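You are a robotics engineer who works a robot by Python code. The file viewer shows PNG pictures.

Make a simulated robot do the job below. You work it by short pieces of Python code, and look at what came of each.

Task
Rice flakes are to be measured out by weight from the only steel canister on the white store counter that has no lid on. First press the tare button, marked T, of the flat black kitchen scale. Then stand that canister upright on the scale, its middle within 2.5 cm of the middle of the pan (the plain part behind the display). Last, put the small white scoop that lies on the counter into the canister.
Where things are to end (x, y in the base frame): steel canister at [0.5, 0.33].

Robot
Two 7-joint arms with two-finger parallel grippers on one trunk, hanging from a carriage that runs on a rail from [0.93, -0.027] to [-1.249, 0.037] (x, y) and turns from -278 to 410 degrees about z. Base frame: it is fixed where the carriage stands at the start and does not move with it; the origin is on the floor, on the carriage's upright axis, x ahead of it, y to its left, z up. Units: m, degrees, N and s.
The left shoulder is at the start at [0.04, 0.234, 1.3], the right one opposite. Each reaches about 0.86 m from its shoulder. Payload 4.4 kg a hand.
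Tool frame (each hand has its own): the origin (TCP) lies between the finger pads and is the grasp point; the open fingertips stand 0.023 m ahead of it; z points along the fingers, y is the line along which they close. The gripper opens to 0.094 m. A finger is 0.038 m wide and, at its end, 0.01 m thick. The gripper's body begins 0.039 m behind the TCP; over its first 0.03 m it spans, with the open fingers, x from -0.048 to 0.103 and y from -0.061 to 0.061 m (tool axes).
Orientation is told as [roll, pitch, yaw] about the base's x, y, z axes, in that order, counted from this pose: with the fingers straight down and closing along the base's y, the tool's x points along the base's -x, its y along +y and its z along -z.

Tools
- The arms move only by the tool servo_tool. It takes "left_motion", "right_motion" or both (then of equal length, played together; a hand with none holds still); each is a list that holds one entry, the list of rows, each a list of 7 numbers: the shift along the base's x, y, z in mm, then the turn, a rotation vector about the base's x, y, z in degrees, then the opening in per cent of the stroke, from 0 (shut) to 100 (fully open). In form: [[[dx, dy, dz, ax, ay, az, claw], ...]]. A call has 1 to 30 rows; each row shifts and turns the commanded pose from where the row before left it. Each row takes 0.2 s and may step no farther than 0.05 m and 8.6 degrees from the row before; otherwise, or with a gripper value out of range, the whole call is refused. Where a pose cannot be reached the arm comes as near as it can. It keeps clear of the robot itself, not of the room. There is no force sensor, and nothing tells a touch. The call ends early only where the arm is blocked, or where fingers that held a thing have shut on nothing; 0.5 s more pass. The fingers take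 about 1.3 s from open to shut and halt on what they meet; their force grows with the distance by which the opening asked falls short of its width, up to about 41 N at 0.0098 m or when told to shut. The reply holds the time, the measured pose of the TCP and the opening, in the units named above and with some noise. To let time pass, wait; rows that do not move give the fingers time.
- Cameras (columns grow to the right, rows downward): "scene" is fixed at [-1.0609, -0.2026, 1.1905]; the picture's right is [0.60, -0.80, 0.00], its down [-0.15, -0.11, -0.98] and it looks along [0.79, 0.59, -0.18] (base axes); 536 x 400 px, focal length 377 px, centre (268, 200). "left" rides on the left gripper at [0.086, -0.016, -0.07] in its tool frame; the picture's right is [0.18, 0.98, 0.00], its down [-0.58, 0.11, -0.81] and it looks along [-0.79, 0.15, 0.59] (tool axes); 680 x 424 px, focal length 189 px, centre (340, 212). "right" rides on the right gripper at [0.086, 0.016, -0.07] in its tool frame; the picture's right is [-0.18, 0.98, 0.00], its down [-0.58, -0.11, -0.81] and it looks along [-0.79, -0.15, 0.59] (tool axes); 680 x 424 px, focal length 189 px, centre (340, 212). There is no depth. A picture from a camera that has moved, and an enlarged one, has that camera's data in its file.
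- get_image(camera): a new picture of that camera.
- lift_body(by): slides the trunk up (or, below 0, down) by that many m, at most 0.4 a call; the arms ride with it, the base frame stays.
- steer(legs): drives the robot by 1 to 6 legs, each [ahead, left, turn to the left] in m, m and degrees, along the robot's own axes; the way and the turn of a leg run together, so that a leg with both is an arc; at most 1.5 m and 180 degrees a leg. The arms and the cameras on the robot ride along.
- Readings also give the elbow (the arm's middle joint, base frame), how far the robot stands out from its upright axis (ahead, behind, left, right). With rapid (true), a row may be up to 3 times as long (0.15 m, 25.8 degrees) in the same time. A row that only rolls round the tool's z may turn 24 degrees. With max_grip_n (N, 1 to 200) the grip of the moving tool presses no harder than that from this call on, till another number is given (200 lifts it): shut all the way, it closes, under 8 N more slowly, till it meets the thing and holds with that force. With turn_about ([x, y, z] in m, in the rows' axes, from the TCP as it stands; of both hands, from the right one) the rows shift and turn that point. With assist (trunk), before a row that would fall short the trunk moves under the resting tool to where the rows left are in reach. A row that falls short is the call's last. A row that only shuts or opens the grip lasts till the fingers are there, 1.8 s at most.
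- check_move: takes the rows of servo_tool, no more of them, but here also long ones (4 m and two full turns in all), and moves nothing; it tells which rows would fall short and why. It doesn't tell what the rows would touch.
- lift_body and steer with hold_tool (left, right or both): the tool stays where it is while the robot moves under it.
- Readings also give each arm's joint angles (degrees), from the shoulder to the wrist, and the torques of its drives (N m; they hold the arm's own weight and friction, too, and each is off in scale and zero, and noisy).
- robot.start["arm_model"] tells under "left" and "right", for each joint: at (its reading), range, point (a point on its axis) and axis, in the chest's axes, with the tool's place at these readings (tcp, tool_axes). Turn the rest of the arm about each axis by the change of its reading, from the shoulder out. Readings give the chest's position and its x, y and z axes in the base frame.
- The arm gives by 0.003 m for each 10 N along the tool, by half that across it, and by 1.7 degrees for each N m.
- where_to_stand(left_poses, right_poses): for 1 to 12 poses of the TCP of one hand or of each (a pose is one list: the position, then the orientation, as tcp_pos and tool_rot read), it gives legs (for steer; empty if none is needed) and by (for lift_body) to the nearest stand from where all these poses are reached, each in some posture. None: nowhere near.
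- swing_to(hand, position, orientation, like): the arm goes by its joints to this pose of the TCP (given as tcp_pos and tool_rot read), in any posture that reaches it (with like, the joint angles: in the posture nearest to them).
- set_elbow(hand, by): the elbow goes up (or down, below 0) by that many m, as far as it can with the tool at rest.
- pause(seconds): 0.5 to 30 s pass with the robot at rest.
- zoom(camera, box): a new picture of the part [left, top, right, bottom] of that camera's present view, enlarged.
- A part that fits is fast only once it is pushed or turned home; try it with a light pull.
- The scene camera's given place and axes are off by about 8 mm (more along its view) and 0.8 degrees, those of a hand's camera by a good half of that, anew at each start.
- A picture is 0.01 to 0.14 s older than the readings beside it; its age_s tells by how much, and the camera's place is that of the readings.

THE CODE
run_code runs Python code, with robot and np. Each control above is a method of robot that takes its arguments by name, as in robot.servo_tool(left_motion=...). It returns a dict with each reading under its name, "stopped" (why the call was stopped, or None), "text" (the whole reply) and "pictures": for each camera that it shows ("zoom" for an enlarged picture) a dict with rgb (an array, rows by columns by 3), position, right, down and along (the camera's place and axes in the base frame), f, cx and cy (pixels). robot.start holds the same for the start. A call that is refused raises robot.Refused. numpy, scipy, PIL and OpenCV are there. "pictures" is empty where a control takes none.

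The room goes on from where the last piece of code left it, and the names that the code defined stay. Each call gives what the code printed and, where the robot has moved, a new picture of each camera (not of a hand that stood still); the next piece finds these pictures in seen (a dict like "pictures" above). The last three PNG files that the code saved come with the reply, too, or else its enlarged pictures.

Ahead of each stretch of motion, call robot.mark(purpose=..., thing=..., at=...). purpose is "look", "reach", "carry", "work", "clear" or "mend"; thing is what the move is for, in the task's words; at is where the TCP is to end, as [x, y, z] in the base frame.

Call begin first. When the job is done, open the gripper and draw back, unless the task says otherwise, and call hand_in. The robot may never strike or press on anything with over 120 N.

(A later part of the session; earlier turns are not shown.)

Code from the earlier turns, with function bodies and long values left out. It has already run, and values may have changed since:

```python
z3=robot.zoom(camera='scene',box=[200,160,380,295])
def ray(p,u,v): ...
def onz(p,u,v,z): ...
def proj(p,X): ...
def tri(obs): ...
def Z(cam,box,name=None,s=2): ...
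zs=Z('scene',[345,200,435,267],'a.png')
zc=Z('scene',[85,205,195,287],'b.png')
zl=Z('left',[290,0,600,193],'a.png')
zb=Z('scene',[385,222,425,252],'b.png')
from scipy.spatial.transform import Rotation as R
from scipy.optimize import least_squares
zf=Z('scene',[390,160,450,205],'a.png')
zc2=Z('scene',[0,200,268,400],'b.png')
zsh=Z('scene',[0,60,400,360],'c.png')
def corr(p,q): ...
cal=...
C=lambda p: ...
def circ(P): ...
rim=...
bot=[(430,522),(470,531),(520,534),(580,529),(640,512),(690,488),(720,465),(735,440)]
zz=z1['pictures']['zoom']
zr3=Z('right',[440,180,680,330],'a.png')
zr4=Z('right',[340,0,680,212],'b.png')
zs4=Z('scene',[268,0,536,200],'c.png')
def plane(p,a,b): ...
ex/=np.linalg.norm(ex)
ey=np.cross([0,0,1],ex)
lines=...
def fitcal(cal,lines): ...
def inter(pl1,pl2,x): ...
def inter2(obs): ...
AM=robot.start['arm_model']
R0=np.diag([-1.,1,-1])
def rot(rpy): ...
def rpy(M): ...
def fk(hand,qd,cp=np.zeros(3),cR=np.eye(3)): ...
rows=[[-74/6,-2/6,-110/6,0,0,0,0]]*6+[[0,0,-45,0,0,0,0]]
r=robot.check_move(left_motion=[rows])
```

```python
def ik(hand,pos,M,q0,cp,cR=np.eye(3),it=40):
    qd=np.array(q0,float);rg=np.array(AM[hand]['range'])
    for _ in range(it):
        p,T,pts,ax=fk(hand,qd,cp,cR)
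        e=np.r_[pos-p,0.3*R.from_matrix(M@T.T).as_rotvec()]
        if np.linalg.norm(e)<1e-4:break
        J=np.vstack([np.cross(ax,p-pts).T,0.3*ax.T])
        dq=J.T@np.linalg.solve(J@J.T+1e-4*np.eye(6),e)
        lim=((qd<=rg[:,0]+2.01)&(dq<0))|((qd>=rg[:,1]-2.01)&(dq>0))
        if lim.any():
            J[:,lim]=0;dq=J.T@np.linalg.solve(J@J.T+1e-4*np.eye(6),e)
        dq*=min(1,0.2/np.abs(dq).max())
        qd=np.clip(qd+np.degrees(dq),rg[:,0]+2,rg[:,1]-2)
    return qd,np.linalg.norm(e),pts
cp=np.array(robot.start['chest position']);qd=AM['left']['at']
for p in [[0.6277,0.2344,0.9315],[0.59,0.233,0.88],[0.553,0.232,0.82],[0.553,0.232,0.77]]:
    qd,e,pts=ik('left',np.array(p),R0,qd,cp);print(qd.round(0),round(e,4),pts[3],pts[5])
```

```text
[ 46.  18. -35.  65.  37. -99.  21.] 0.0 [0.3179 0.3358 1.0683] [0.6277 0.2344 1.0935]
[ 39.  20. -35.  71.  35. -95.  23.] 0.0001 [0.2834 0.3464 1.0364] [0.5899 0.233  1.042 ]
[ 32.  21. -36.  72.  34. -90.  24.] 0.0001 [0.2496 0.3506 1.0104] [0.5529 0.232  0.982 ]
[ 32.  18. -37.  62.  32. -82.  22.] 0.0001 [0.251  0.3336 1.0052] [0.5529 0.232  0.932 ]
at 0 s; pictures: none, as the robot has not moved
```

```python
ST=dict(robot.start)
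CMD={'left':[np.array(ST['left_tcp_pos']),rot([0,0,0]),100.],'right':[np.array(ST['right_tcp_pos']),rot([0,0,0]),100.]}
def show(r,hands=('left',)):
    global ST
    ST=r
    print('stopped',r['stopped'],'clock',r.get('clock'),'base',r.get('robot x, y, heading'),'chest',r.get('chest position'),'out',r.get('stands out'))
    for h in hands:
        print(h,{k[len(h)+1:]:v for k,v in r.items() if k.startswith(h+'_')})
def seg(p0,M0,g0,p1,M1,g1,n,ease=True):
    t=np.linspace(0,1,n+1); s=(0.5*t+0.5*(3*t**2-2*t**3)) if ease else t
    rv=R.from_matrix(M1@M0.T).as_rotvec(degrees=True)
    return [[*((np.array(p1)-p0)*1000*(s[i+1]-s[i])),*(rv*(s[i+1]-s[i])),float(g0+(g1-g0)*t[i+1])] for i in range(n)]
def fl(rows): return [[float(x) for x in r] for r in rows]
def go(hand,p1,M1=None,g1=None,n=5,**kw):
    p0,M0,g0=CMD[hand]
    M1=M0 if M1 is None else M1; g1=g0 if g1 is None else g1
    r=robot.servo_tool(**{hand+'_motion':[fl(seg(p0,M0,g0,p1,M1,g1,n))]},**kw)
    CMD[hand]=[np.array(p1,float),M1,g1];show(r,(hand,));return r
robot.mark(purpose='reach',thing='tare button of the kitchen scale',at=[0.553,0.232,0.812])
r=go('left',[0.553,0.232,0.812],g1=0,n=8)
```

```text
stopped None clock 2.1 base [-0.0002, -0.0004, -0.1] chest [-0.0003, 0.0009, 1.2999] out [0.617, 0.094, 0.428, 0.304]
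left {'tcp_pos': [0.5515, 0.2322, 0.8118], 'tool_rot': [0.0, 0.0, 0.0], 'gripper_width': 0.0004, 'joint angles': [31.5, 20.3, -35.8, 70.9, 32.9, -88.6, 23.9], 'joint torques': [15.83, 3.62, 3.34, 6.08, -0.02, 0.19, 0.01], 'elbow': [0.2478, 0.3449, 1.0113]}
at 2 s; pictures: scene, left
```

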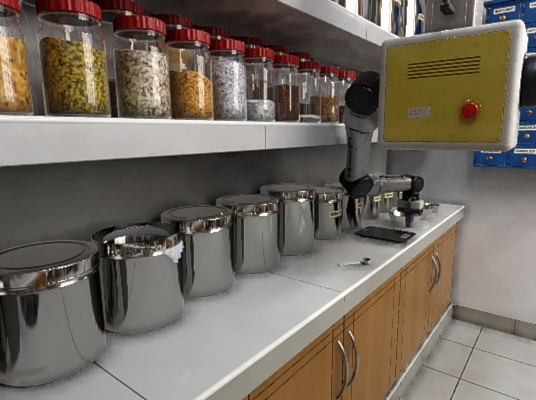

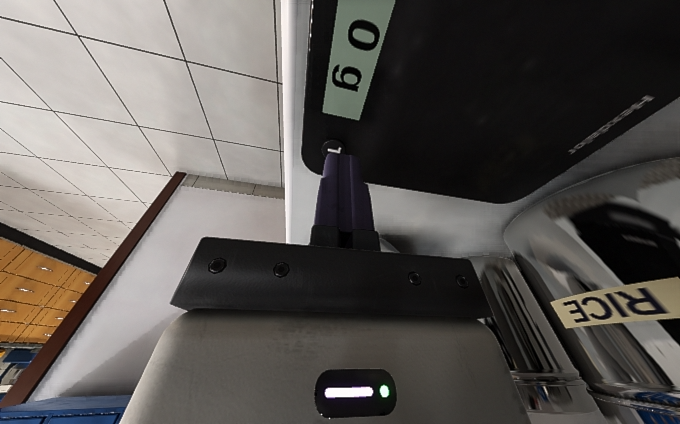

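```python
L1=seen['left']
zl1=Z('left',[280,100,400,175],'a.png')
zs1=Z('scene',[380,205,440,250],'b.png')
zl2=Z('left',[280,0,680,250],'c.png')
print(zl1['position'])
```

```text
[0.4644 0.2139 0.8814]
at 2 s; pictures: a.png, b.png, c.png
```

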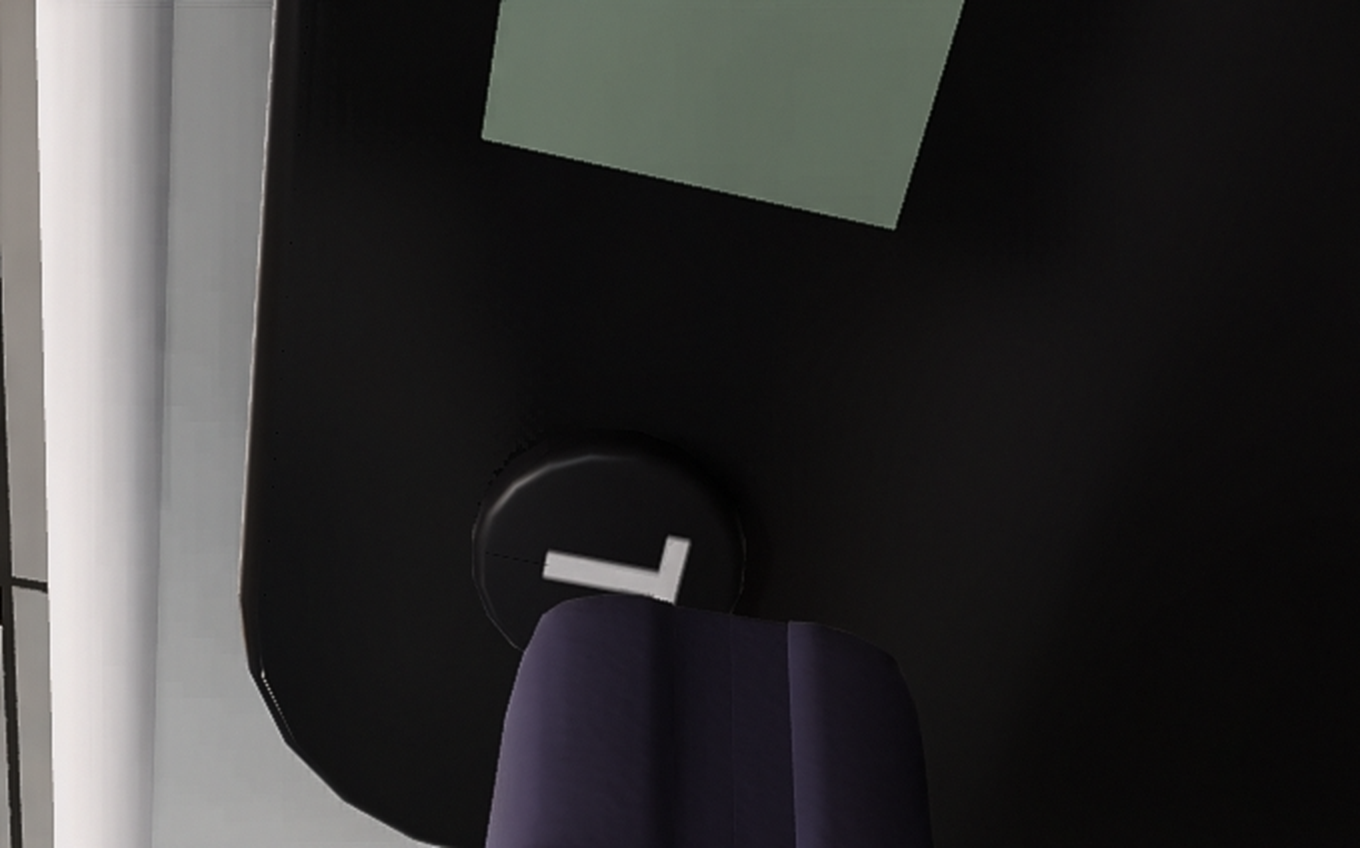

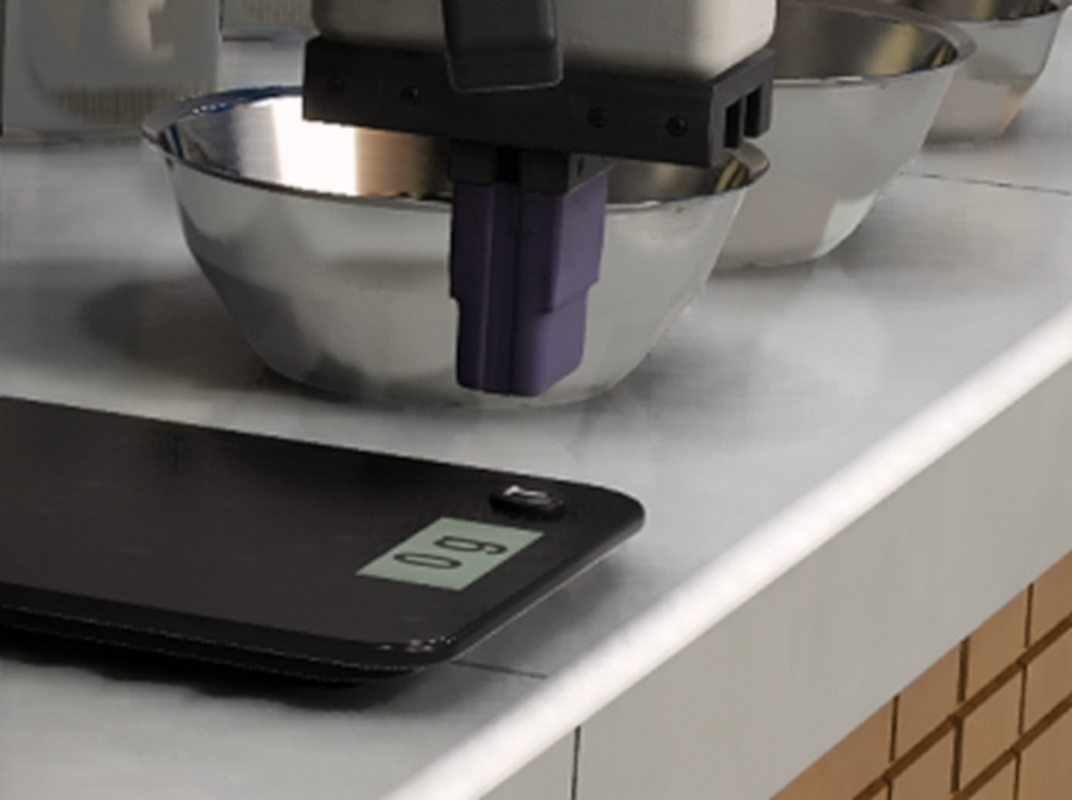

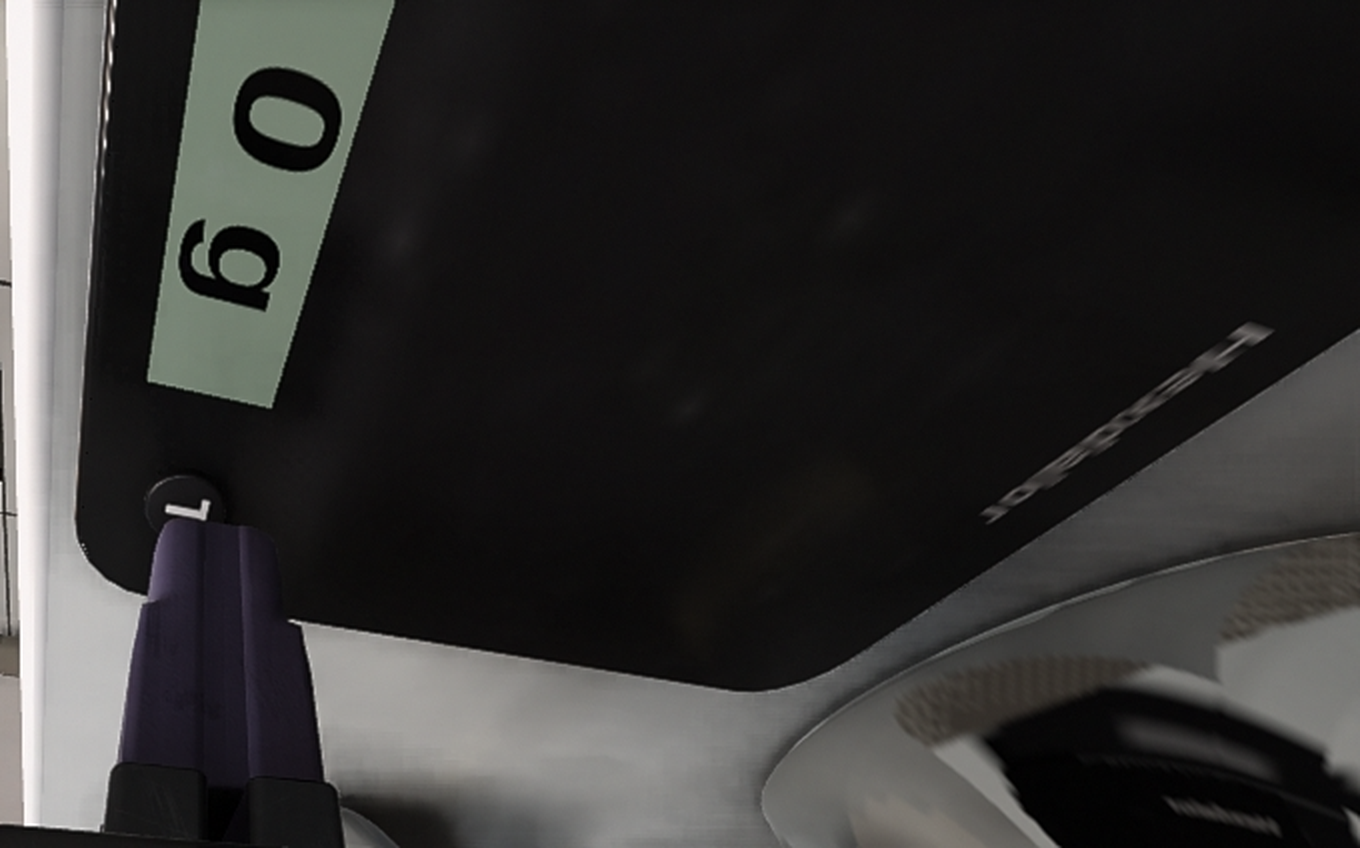

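```python
print('fingertip proj',proj(C(zs1),[0.5515-0.016,0.2322,0.8118-0.023])*2,'seen (497,393)')
print('fingertip proj hand',proj(zl1,[[0.5515-0.016,0.2322,0.8118-0.023],[0.5515-0.013,0.2322,0.8118-0.023]])*2,'seen (730,614)')
print('btn',tri([(zl1,610/2,575/2),(C(zs1),528/2,494/2)]))
print('disp',tri([(zl1,482/2,138/2),(C(zs1),543/2,531/2)]),tri([(zl1,896/2,229/2),(C(zs1),441/2,517/2)]))
print('corner',tri([(zl1,290/2,745/2),(zl,160/2,88/2)]))
print('corner2',tri([(zl2,805/2,683/2),(zl,975/2,326/2)]))
print('logo',tri([(zl2,985/2,520/2),(C(zs),268/2,346/2)]),tri([(zl2,1262/2,326/2),(C(zs),218/2,368/2)]))
for z in(0.75,0.755,0.76):
    print(z,onz(zl1,305,287.5,z+.003),onz(zl2,805/2,683/2,z),onz(zl,975/2,326/2,z),onz(zl2,1358/2,330/2,z),onz(zl2,105/2,2/2,z))
```

```text
fingertip proj [495.1282 395.9639] seen (497,393)
fingertip proj hand [[767.8532 674.2183]
 [755.9074 718.3222]] seen (730,614)
btn (array([0.5494, 0.2262, 0.7627]), [array([ 6. , -0.9]), array([ 2. , -0.2])])
disp (array([0.5236, 0.2151, 0.7612]), [array([ 8.7, -1.6]), array([ 2.4, -0.3])]) (array([0.5249, 0.2391, 0.7604]), [array([ 7.9, -0.2]), array([2.2, 0.1])])
corner (array([0.5774, 0.2075, 0.7517]), [array([18.2,  3.4]), array([-6.4, -2.3])])
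corner2 (array([0.5793, 0.4169, 0.7587]), [array([-5.3,  0.3]), array([ 6.5, -2.5])])
logo (array([0.5203, 0.402 , 0.7606]), [array([-1.1, -0.6]), array([-0.2, -0.7])]) (array([0.4794, 0.4046, 0.7603]), [array([-0.1, -0. ]), array([ 0.1, -0.1])])
0.75 [0.5566 0.2265 0.753 ] [0.5865 0.4343 0.75  ] [0.5822 0.4218 0.75  ] [0.4778 0.44   0.75  ] [0.4796 0.2028 0.75  ]
0.755 [0.553 0.226 0.758] [0.5819 0.426  0.755 ] [0.5813 0.4177 0.755 ] [0.4773 0.4314 0.755 ] [0.479  0.2033 0.755 ]
0.76 [0.5494 0.2255 0.763 ] [0.5772 0.4176 0.76  ] [0.5805 0.4136 0.76  ] [0.4768 0.4228 0.76  ] [0.4784 0.2037 0.76  ]
at 2 s; pictures: none, as the robot has not moved
```

```python
robot.mark(purpose='work',thing='tare button of the kitchen scale',at=[0.553,0.229,0.7805])
rows=[[0,-1.5,-10,0,0,0,0],[0,-1.5,-10,0,0,0,0],[0,0,-5,0,0,0,0],[0,0,-3.5,0,0,0,0],[0,0,-3,0,0,0,0]]
r=robot.servo_tool(left_motion=[rows]);show(r);CMD['left'][0]=np.array([0.553,0.229,0.7805])
zs2=Z('scene',[380,205,440,250],'a.png')
zl3=Z('left',[260,20,460,200],'b.png')
```

```text
stopped None clock 3.5 base [-0.0003, -0.0004, -0.1] chest [-0.0007, 0.0009, 1.3001] out [0.616, 0.094, 0.416, 0.304]
left {'tcp_pos': [0.5517, 0.2285, 0.7815], 'tool_rot': [-0.1, 0.0, 0.0], 'gripper_width': 0.0004, 'joint angles': [31.3, 18.4, -36.4, 65.2, 31.9, -83.9, 22.4], 'joint torques': [15.86, 3.75, 2.71, 4.56, -0.4, 0.56, 0.01], 'elbow': [0.2468, 0.336, 1.0036]}
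at 3 s; pictures: scene, left, a.png, b.png
```

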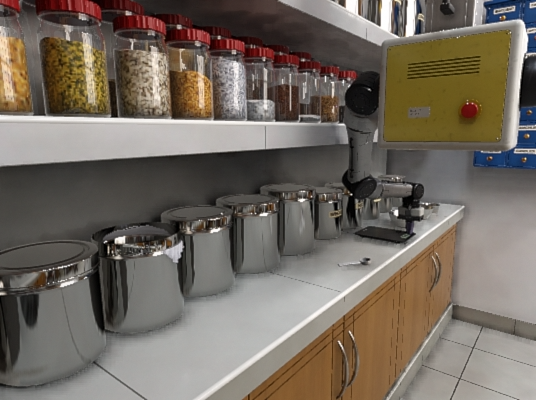

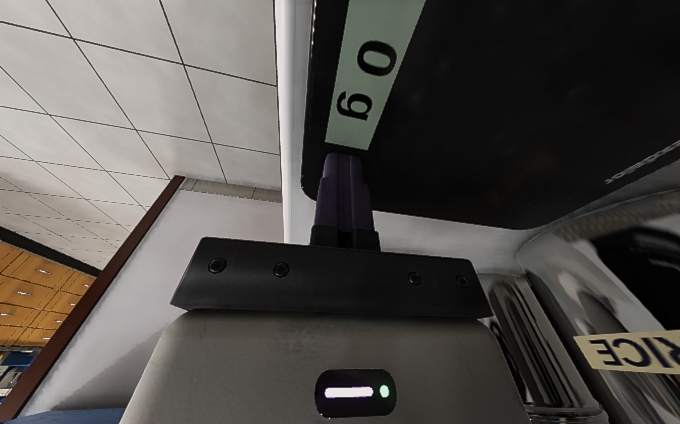

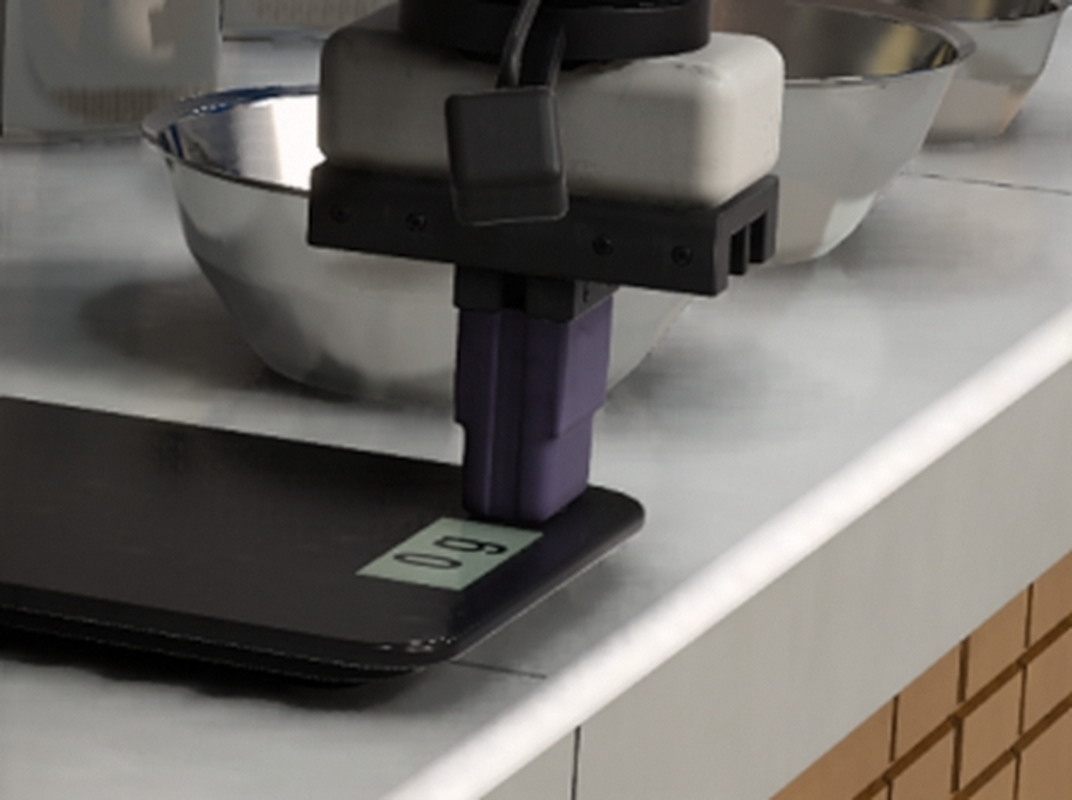

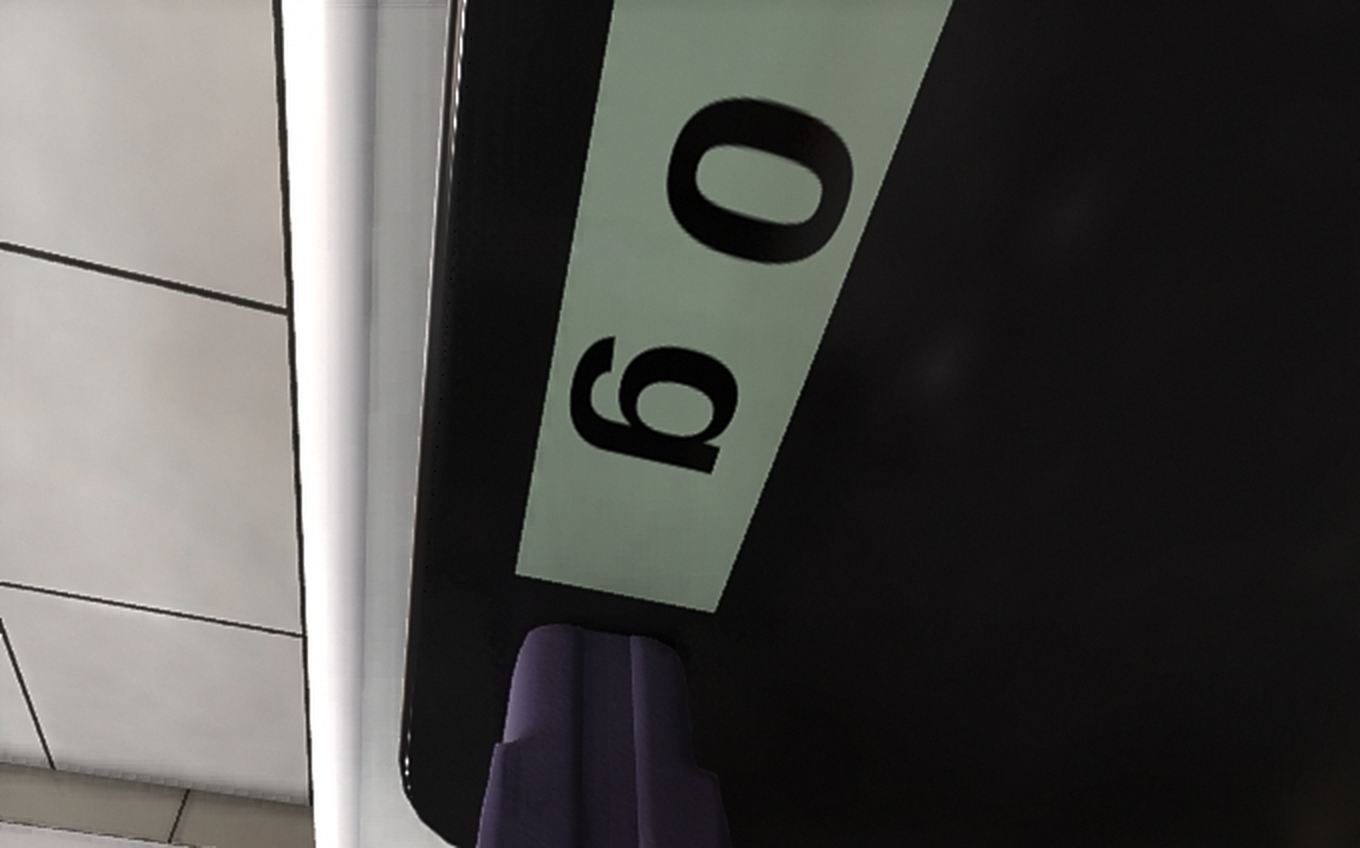

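```python
robot.mark(purpose='work',thing='tare button of the kitchen scale',at=[0.553,0.229,0.778])
r=robot.servo_tool(left_motion=[[[0,0,-2.5,0,0,0,0]]]);show(r);CMD['left'][0]=np.array([0.553,0.229,0.778])
zs2=Z('scene',[380,205,440,250],'a.png')
print(tri([(zl1,482/2,138/2),(zl3,515/2,573/2)]),tri([(zl1,896/2,229/2),(zl3,716/2,612/2)]))
```

```text
stopped None clock 3.9 base [-0.0003, -0.0004, -0.1] chest [-0.0007, 0.0009, 1.3001] out [0.616, 0.094, 0.416, 0.304]
left {'tcp_pos': [0.5517, 0.2285, 0.7815], 'tool_rot': [-0.1, 0.1, 0.0], 'gripper_width': 0.0004, 'joint angles': [31.4, 18.4, -36.4, 65.1, 32.0, -83.9, 22.3], 'joint torques': [13.07, 4.97, 2.46, 3.09, -0.67, 1.0, -0.01], 'elbow': [0.2468, 0.336, 1.0036]}
(array([0.5225, 0.2148, 0.7638]), [array([ 6. , -0.2]), array([-2.9,  0.2])]) (array([0.5223, 0.2377, 0.7654]), [array([ 4.5, -1.6]), array([-2.2,  0.8])])
at 4 s; pictures: scene, a.png
```

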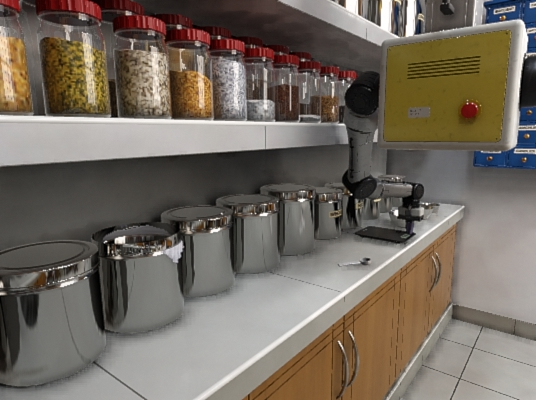

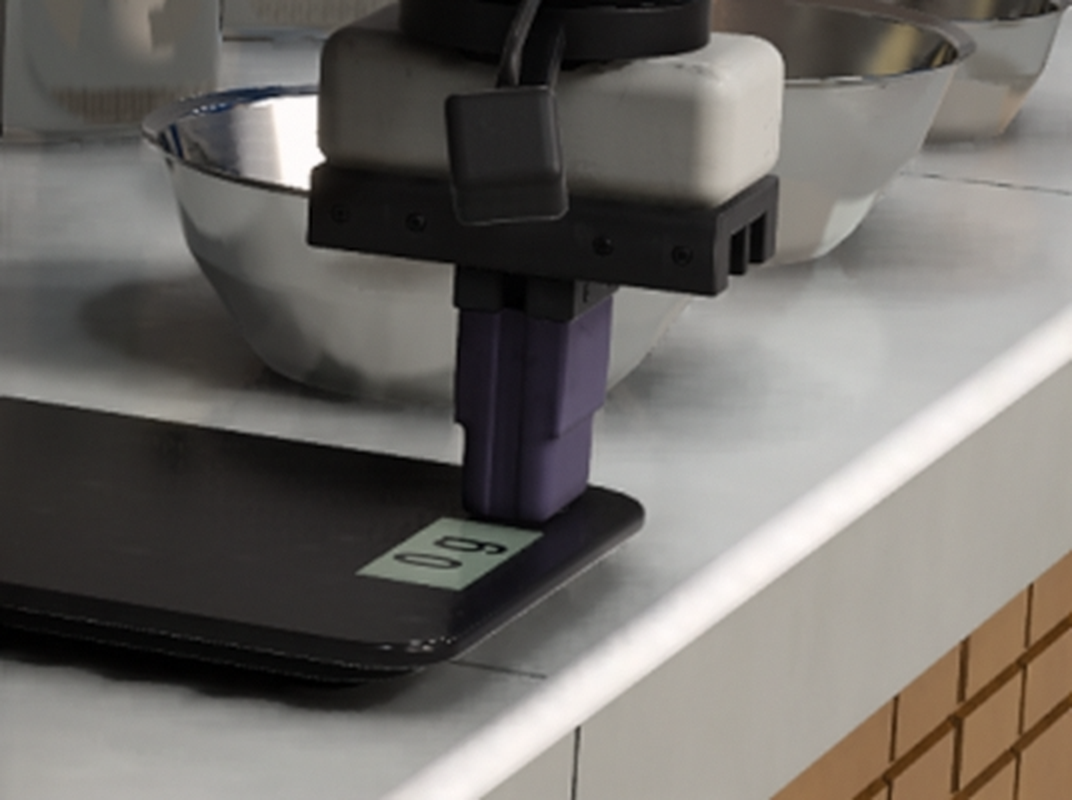

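```python
zw=Z('scene',[335,160,435,235],'a.png')
zcn=Z('scene',[150,170,330,305],'b.png')
zcm=Z('scene',[260,175,370,257],'c.png')
p,T,pts,ax=fk('left',ST['left_joint angles'],np.array(ST['chest position']))
print(p,pts,proj(C(zw),pts)*2,zw['f'])
```

```text
[0.552  0.2291 0.7821] [[0.0393 0.1623 1.3001]
 [0.0393 0.2352 1.3001]
 [0.0949 0.2708 1.2091]
 [0.249  0.3358 1.0049]
 [0.3485 0.3128 0.9675]
 [0.552  0.2293 0.9441]
 [0.552  0.2292 0.8891]] [[ 592.5547 -731.9228]
 [ 329.9056 -712.7102]
 [ 277.1193 -372.5028]
 [ 256.6506  238.4103]
 [ 423.6164  314.568 ]
 [ 819.9079  324.7777]
 [ 812.2589  462.7   ]] 2010.7
at 4 s; pictures: a.png, b.png, c.png
```

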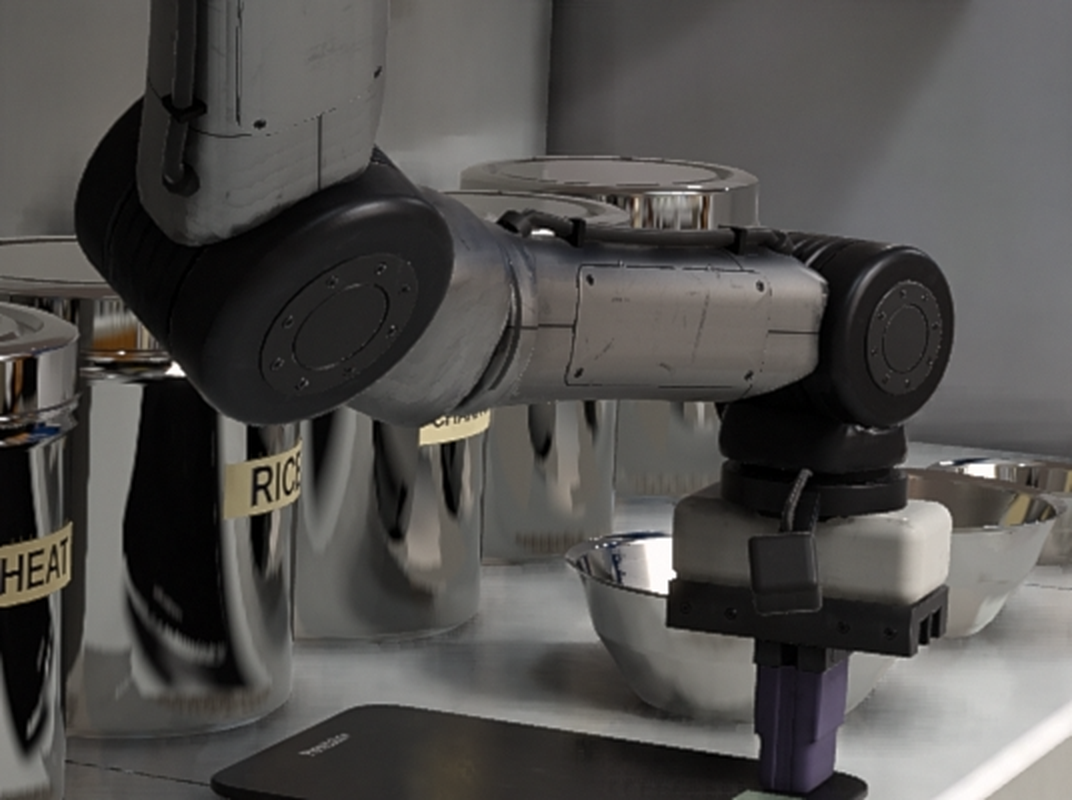

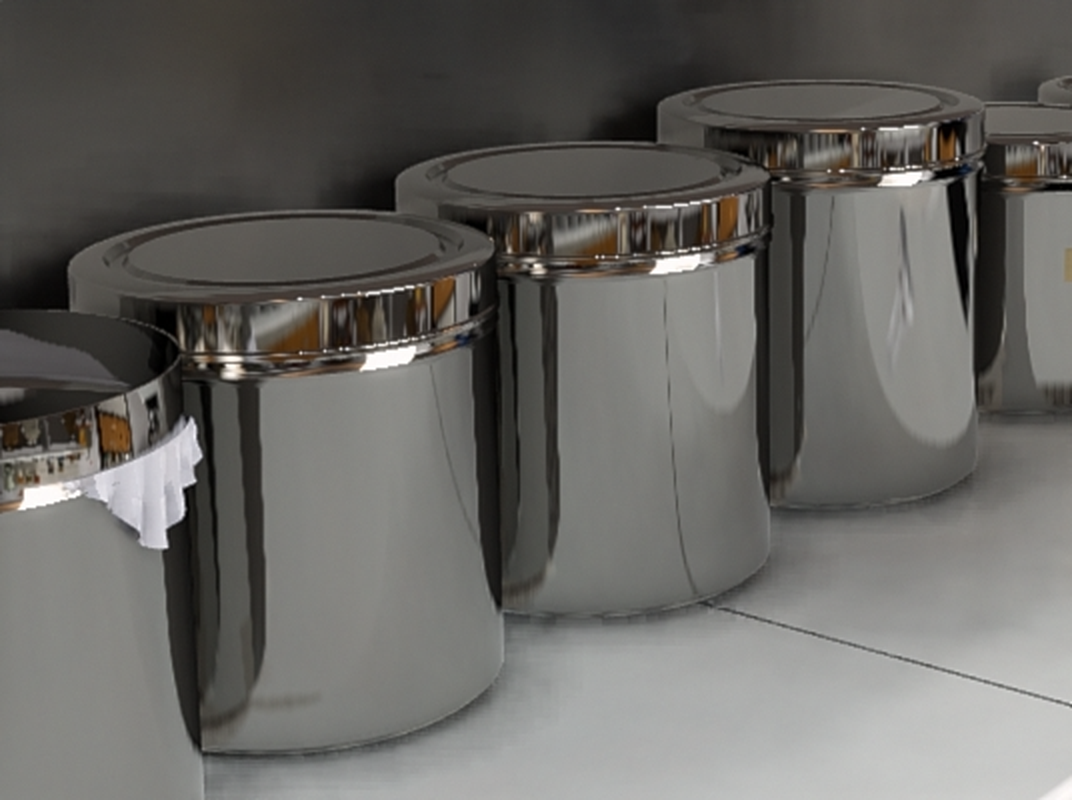

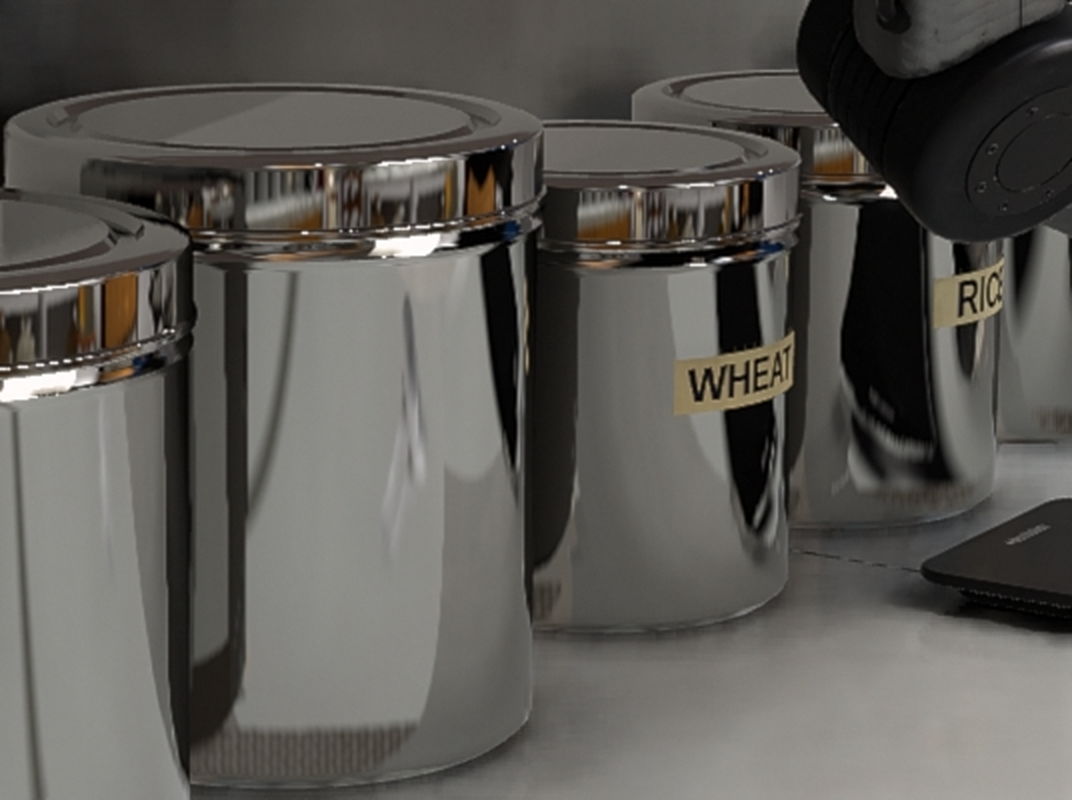

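```python
cal=[(zf,633/2,672/2,[0.6277-0.018,0.2344-0.047,0.9085]),(zf,228/2,635/2,[0.6277-0.018,0.2344+0.047,0.9085]),(zf,272/2,617/2,[0.6277+0.018,0.2344+0.047,0.9085]),
 (zs1,497/2,393/2,[0.5515-0.018,0.2322,0.7888]),(zs2,505/2,520/2,[0.5517-0.018,0.2285,0.7585])]
q=fitcal(cal,lines)
def fitcan(pt,top,pb,bt,zc_=0.738,c0=(0,0.58)):
    def f(c):
        out=[];a=np.linspace(0,2*np.pi,1500)
        for p,pix,z,rr in((pt,top,c[3],c[2]),(pb,bt,zc_+0.002,c[2]-0.003)):
            uv=proj(C(p),np.c_[c[0]+rr*np.cos(a),c[1]+rr*np.sin(a),np.full_like(a,z)])*2
            for P in pix:
                d=np.linalg.norm(uv[:-1]-P,axis=1);i=d.argmin();t=uv[i+1]-uv[i];t/=np.linalg.norm(t);w=np.array(P)-uv[i]
                out.append((t[0]*w[1]-t[1]*w[0])/p['f']*377/2)
        return out
    s=least_squares(f,[*c0,0.105,0.95],x_scale=0.01);return s.x,np.abs(s.fun).max().round(2)
CAN={}
CAN['open']=fitcan(zc,rim,zc2,bot[:-1],c0=(-0.52,0.58))
CAN[1]=fitcan(zc2,[(0,203),(100,174),(200,161),(300,160),(360,170),(391,195),(340,238),(250,270),(150,290),(30,303)],zc2,[(10,736),(80,745),(160,738),(250,712),(330,676),(400,622)],c0=(-0.75,0.58))
CAN[3]=fitcan(zcn,[(68,268),(120,236),(200,218),(300,210),(400,214),(470,228),(494,245),(440,277),(350,295),(250,303),(150,299)],zcn,[(210,751),(270,754),(340,748),(410,733),(470,705),(497,678)],c0=(-0.3,0.58))
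CAN[4]=fitcan(zcn,[(396,180),(450,153),(550,142),(650,143),(730,155),(769,177),(720,197),(620,209),(520,211),(440,202)],zcn,[(510,613),(570,617),(640,613),(710,599),(755,575)],c0=(-0.1,0.58))
CAN[5]=fitcan(zcm,[(5,128),(80,95),(200,83),(350,86),(480,102),(541,128),(470,152),(350,164),(200,165),(80,155)],zcm,[(200,783),(280,786),(370,781),(450,765),(510,738)],c0=(0.1,0.58))
CAN[6]=fitcan(zcm,[(550,120),(650,121),(740,132),(799,158),(740,179),(650,185),(560,186)],zcm,[(540,629),(620,632),(700,624),(760,607),(783,590)],c0=(0.33,0.58))
CAN[7]=fitcan(z3['pictures']['zoom'],[(742,146),(800,132),(880,131),(940,138),(974,150),(920,163),(850,164),(780,158)],zw,[(75,737),(140,739),(210,732),(265,716),(287,700)],c0=(0.55,0.58))
for k,v in CAN.items():print(k,v, 'front (rail frame)',round(v[0][1]-v[0][2]+0.0294*v[0][0],3))
print('rice bottom from hand',circ([onz(zl,u/2,v/2,0.742) for u,v in[(1358,174),(1250,245),(1150,325),(1050,425),(975,530),(943,620)]]))
print('shelf low',inter2([(zr3,1072,2),(zr3,370,478),(C(zsh),0,284),(C(zsh),707,238)]))
print('shelf top',inter2([(zr3,1358,310),(zr3,460,655),(C(zsh),0,158),(C(zsh),707,170)]))
print('counter joints',onz(C(zc2),588/2,799/2,.738),onz(C(zcn),1070/2,705/2,.738),onz(C(zs1),545/2,677/2,.738),onz(zr4,216/2,735/2,.738))
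for y in(0.34,0.36,0.38,0.40,0.42):
    o,d=ray(C(zsh),707/2,238/2);o2,d2=ray(zr3,370/2,478/2)
    print(y,o+d*(y-o@ey)/(d@ey),o2+d2*(y-o2@ey)/(d2@ey))
print('scale',[onz(C(zs),u/2,v/2,0.758)[:2] for u,v in[(838,398),(290,312),(115,397),(700,495)]])
print('scoop',onz(C(zz),168,348,0.738),onz(C(zz),80,352,0.738))
```

```text
[ 0.7252  0.0938 -0.4341] [ 0.002  -0.0101 -0.0014] [-0.3748 -0.2832  0.6009  0.0289  0.6304 -0.2607 -0.3421  0.3818 -0.155
  0.1852  0.1917  1.1487 -2.1622 -2.1522 -0.8608  0.9898 -0.6683 -0.02
 -0.4548  1.2086  0.1563 -0.7235  0.2808 -1.4401 -0.2045]
open (array([-0.5304,  0.5767,  0.1021,  0.9533]), np.float64(0.49)) front (rail frame) 0.459
1 (array([-0.7508,  0.5808,  0.1072,  0.9539]), np.float64(1.13)) front (rail frame) 0.452
3 (array([-0.3083,  0.6   ,  0.1043,  0.9593]), np.float64(0.46)) front (rail frame) 0.487
4 (array([-0.0486,  0.6334,  0.1585,  0.9312]), np.float64(6.49)) front (rail frame) 0.473
5 (array([0.145 , 0.5808, 0.1064, 0.9794]), np.float64(0.49)) front (rail frame) 0.479
6 (array([0.3897, 0.5765, 0.0981, 0.9364]), np.float64(0.15)) front (rail frame) 0.49
7 (array([0.6075, 0.5616, 0.0923, 0.937 ]), np.float64(0.29)) front (rail frame) 0.487
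rice bottom from hand (array([0.5958, 0.5646, 0.0931]), np.float64(0.0002588038729415404))
shelf low [0.     0.3622 1.1474]
shelf top [0.     0.3528 1.2105]
counter joints [-0.7191  0.3025  0.738 ] [-0.1196  0.2596  0.738 ] [0.4795 0.2023 0.738 ] [1.0684 0.1854 0.738 ]
0.34 [-0.3077  0.3492  1.1486] [0.8812 0.3143 1.1592]
0.36 [-0.2819  0.3684  1.1472] [0.9125 0.3334 1.1488]
0.38 [-0.2562  0.3877  1.1458] [0.9438 0.3524 1.1385]
0.4 [-0.2304  0.4069  1.1444] [0.9751 0.3715 1.1282]
0.42 [-0.2047  0.4262  1.143 ] [1.0064 0.3906 1.1179]
scale [array([0.5688, 0.2086]), array([0.5807, 0.4176]), array([0.4263, 0.4224]), array([0.4187, 0.212 ])]
scoop [0.1348 0.2566 0.738 ] [0.0726 0.3259 0.738 ]
at 4 s; pictures: none, as the robot has not moved
```

```python
CANS=[(-0.7508,0.5808,0.110,0.954),(-0.3083,0.600,0.107,0.96),(-0.085,0.585,0.107,0.968),(0.145,0.581,0.109,0.98),(0.385,0.577,0.10,0.937),(0.598,0.564,0.096,0.937)]
OC=np.array([-0.5304,0.5767]);OR=0.102;OZ=0.953;ZC=0.738
def cyl(c,a,r,h,n=16,m=5):
    a=a/np.linalg.norm(a);u=np.cross(a,[0.3,0.5,0.8]);u/=np.linalg.norm(u);v=np.cross(a,u);t=np.linspace(0,2*np.pi,n,endpoint=False)
    ring=r*(np.outer(np.cos(t),u)+np.outer(np.sin(t),v))
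    return np.vstack([c+ring+a*s for s in np.linspace(-h,h,m)])
def box(x,y,z,n=4): return np.array(np.meshgrid(np.linspace(*x,n),np.linspace(*y,n),np.linspace(*z,n))).reshape(3,-1).T
def handpts(w):
    return {'fing':np.vstack([box((-.019,.019),(s*w/2,s*(w/2+.012)),(-.039,.023),6) for s in(1,-1)]),
     'body':np.vstack([box((-.024,.024),(-.061,.061),(-.058,-.039),9),box((-.034,.034),(-.052,.052),(-.092,-.058))]),
     'cam':box((.068,.105),(-.034,.002),(-.095,-.053))}
def body(qd,cp,w,cR=np.eye(3)):
    p,T,P,A=fk('left',qd,cp,cR)
    d={k:p+v@T.T for k,v in handpts(w).items()}
    d['sh']=cyl(P[1],A[1],0.052,0.06)
    d['up']=cyl((P[2]+P[3])/2,P[3]-P[2],0.048,np.linalg.norm(P[3]-P[2])/2,m=12)
    d['elb']=cyl(P[3],A[3],0.052,0.058)
    d['fore']=np.vstack([cyl((P[4]+P[5])/2,P[5]-P[4],0.04,np.linalg.norm(P[5]-P[4])/2-0.02,m=10),cyl(P[4],A[4],0.046,0.02)])
    d['wr']=cyl(P[5],A[5],0.036,0.047,n=24)
    return d
def dshelf(X):
    dy=0.358-X@ey;dz=1.147-X[:,2]
    return np.where((dy<0)&(dz<0),np.maximum(dy,dz),np.hypot(np.maximum(dy,0),np.maximum(dz,0)))
def dcans(X):
    o=[]
    for x,y,r_,z in CANS:
        dr=np.hypot(X[:,0]-x,X[:,1]-y)-r_;dz=X[:,2]-z
        o.append(np.where((dr<0)&(dz<0),np.maximum(dr,dz),np.hypot(np.maximum(dr,0),np.maximum(dz,0))))
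    return np.min(o,0)
def dopen(X): return np.hypot(np.hypot(X[:,0]-OC[0],X[:,1]-OC[1])-OR,np.maximum(X[:,2]-OZ,0))
def clear(qd,cp,w):
    d=body(qd,cp,w);s=''
    for nm,f in(('shelf',dshelf),('cans',dcans),('open',dopen),('counter',lambda X:X[:,2]-ZC)):
        k=min(d,key=lambda k:f(d[k]).min());s+=f' {nm}:{k} {f(d[k]).min()*1000:.0f}'
    return s
def chest(bx,z=1.3): return np.array([bx,-0.0294*bx+0.001,z])
G=np.array([OC[0],OC[1]-OR,OZ])
def rimpose(al,yt,zt):
    M=rot([al,0,0]);return G-M@np.array([0,yt,zt]),M
way=[(45,0.070,0.055),(45,0.045,0.040),(42,0.028,0.022),(32,0.022,-0.008),(20,0.016,-0.024),(10,0.008,-0.028),(0,0,-0.029)]
def sim(qd,p0,M0,p1,M1,cp,n=8):
    rv=R.from_matrix(M1@M0.T).as_rotvec()
    for t in np.linspace(0,1,n+1)[1:]:
        qd,e,pts=ik('left',p0+(p1-p0)*t,R.from_rotvec(rv*t).as_matrix()@M0,qd,cp)
    return qd,e,pts
for bx,cz in[(-1.13,1.3),(-1.05,1.3),(-0.93,1.3),(-1.13,1.22)]:
    print(bx,cz);cp=chest(bx,cz);qd=ST['left_joint angles'];p0,M0,_,_=fk('left',qd,cp)
    for w_ in way:
        p1,M1=rimpose(*w_);qd,e,pts=sim(qd,p0,M0,p1,M1,cp);p0,M0=p1,M1
        print('  ',p1,qd.round(0),round(e,3),pts[3].round(2),clear(qd,cp,0.094))
```

```text
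-1.13 1.3
   [-0.5304  0.3863  0.9424] [  47.   27.  -52.   70.   10. -111.   23.] 0.0 [-0.82  0.42  1.08]  shelf:up -25 cans:elb 83 open:fing 34 counter:fing 146
   [-0.5304  0.4146  0.9495] [  48.   30.  -52.   71.   11. -109.   21.] 0.0 [-0.83  0.43  1.09]  shelf:up -35 cans:elb 75 open:fing 17 counter:fing 153
   [-0.5304  0.4392  0.9506] [  47.   32.  -49.   71.   13. -107.   20.] 0.0 [-0.83  0.45  1.09]  shelf:up -41 cans:elb 72 open:fing 17 counter:fing 156
   [-0.5304  0.4603  0.9346] [  45.   34.  -44.   69.   20. -101.   17.] 0.0 [-0.85  0.46  1.09]  shelf:up -42 cans:elb 69 open:fing 24 counter:fing 146
   [-0.5304  0.4679  0.925 ] [ 44.  35. -38.  67.  29. -96.  12.] 0.0 [-0.85  0.47  1.09]  shelf:up -45 cans:cam 67 open:body 15 counter:fing 145
   [-0.5304  0.4717  0.924 ] [ 43.  36. -33.  65.  37. -94.   8.] 0.0 [-0.86  0.47  1.09]  shelf:up -46 cans:cam 58 open:body 12 counter:fing 153
   [-0.5304  0.4747  0.924 ] [ 43.  36. -29.  62.  45. -93.   4.] 0.0 [-0.86  0.47  1.09]  shelf:up -47 cans:cam 51 open:body 10 counter:fing 163
-1.05 1.3
   [-0.5304  0.3863  0.9424] [  54.   41.  -77.   91.   33. -113.   45.] 0.0 [-0.76  0.49  1.13]  shelf:up -72 cans:elb 101 open:fing 34 counter:fing 146
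   [-0.5304  0.4146  0.9495] [  55.   45.  -76.   91.   33. -111.   43.] 0.0 [-0.77  0.51  1.14]  shelf:up -81 cans:fore 111 open:fing 17 counter:fing 153
   [-0.5304  0.4392  0.9506] [  54.   48.  -75.   91.   35. -107.   41.] 0.0 [-0.78  0.52  1.15]  shelf:up -88 cans:cam 107 open:fing 17 counter:fing 156
   [-0.5304  0.4603  0.9346] [ 52.  51. -71.  90.  42. -98.  38.] 0.0 [-0.8   0.54  1.15]  shelf:up -90 cans:cam 81 open:fing 24 counter:fing 146
   [-0.5304  0.4679  0.925 ] [ 50.  54. -67.  88.  51. -90.  33.] 0.0 [-0.82  0.55  1.15]  shelf:up -97 cans:cam 67 open:body 15 counter:fing 145
   [-0.5304  0.4717  0.924 ] [ 48.  56. -63.  86.  59. -84.  28.] 0.0 [-0.83  0.56  1.15]  shelf:up -99 cans:cam 58 open:body 12 counter:fing 153
   [-0.5304  0.4747  0.924 ] [ 46.  57. -60.  83.  69. -80.  22.] 0.0 [-0.84  0.57  1.16]  shelf:up -99 cans:cam 51 open:body 10 counter:fing 163
-0.93 1.3
   [-0.5304  0.3863  0.9424] [  62.   53.  -97.  114.   44. -113.   67.] 0.0 [-0.67  0.54  1.18]  shelf:up -108 cans:fing 134 open:fing 34 counter:fing 146
   [-0.5304  0.4146  0.9495] [  63.   57.  -97.  115.   43. -111.   64.] 0.0 [-0.69  0.56  1.19]  shelf:elb -120 cans:fing 120 open:fing 17 counter:fing 153
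   [-0.5304  0.4392  0.9506] [  63.   61.  -97.  115.   43. -106.   61.] 0.0 [-0.71  0.57  1.2 ]  shelf:elb -131 cans:cam 107 open:fing 17 counter:fing 156
   [-0.5304  0.4603  0.9346] [ 61.  66. -95. 113.  47. -93.  56.] 0.0 [-0.73  0.59  1.21]  shelf:elb -141 cans:cam 81 open:fing 24 counter:fing 146
   [-0.5304  0.4679  0.925 ] [ 60.  70. -93. 111.  54. -81.  50.] 0.0 [-0.75  0.6   1.22]  shelf:elb -150 cans:cam 67 open:body 15 counter:fing 145
   [-0.5304  0.4717  0.924 ] [ 60.  73. -91. 109.  62. -72.  44.] 0.0 [-0.77  0.61  1.23]  shelf:elb -159 cans:cam 58 open:body 12 counter:fing 153
   [-0.5304  0.4747  0.924 ] [ 59.  75. -89. 107.  73. -64.  35.] 0.0 [-0.78  0.62  1.24]  shelf:elb -165 cans:cam 51 open:body 10 counter:fing 163
-1.13 1.22
   [-0.5304  0.3863  0.9424] [  68.   36.  -79.   78.   38. -113.   36.] 0.0 [-0.79  0.46  1.1 ]  shelf:up -37 cans:elb 77 open:fing 34 counter:fing 146
   [-0.5304  0.4146  0.9495] [  68.   39.  -79.   79.   38. -111.   34.] 0.0 [-0.8   0.48  1.11]  shelf:up -42 cans:elb 85 open:fing 17 counter:fing 153
   [-0.5304  0.4392  0.9506] [  68.   42.  -78.   79.   40. -108.   32.] 0.0 [-0.81  0.5   1.11]  shelf:up -45 cans:elb 89 open:fing 17 counter:fing 156
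   [-0.5304  0.4603  0.9346] [  66.   45.  -74.   77.   46. -101.   29.] 0.0 [-0.83  0.51  1.11]  shelf:up -50 cans:cam 81 open:fing 24 counter:fing 146
   [-0.5304  0.4679  0.925 ] [ 63.  47. -69.  75.  54. -95.  25.] 0.0 [-0.84  0.52  1.11]  shelf:up -48 cans:cam 67 open:body 15 counter:fing 145
   [-0.5304  0.4717  0.924 ] [ 62.  48. -65.  73.  62. -92.  21.] 0.0 [-0.85  0.53  1.1 ]  shelf:up -48 cans:cam 58 open:body 12 counter:fing 153
   [-0.5304  0.4747  0.924 ] [ 60.  49. -60.  70.  70. -89.  16.] 0.0 [-0.85  0.53  1.1 ]  shelf:up -48 cans:cam 51 open:body 10 counter:fing 163
at 4 s; pictures: none, as the robot has not moved
```

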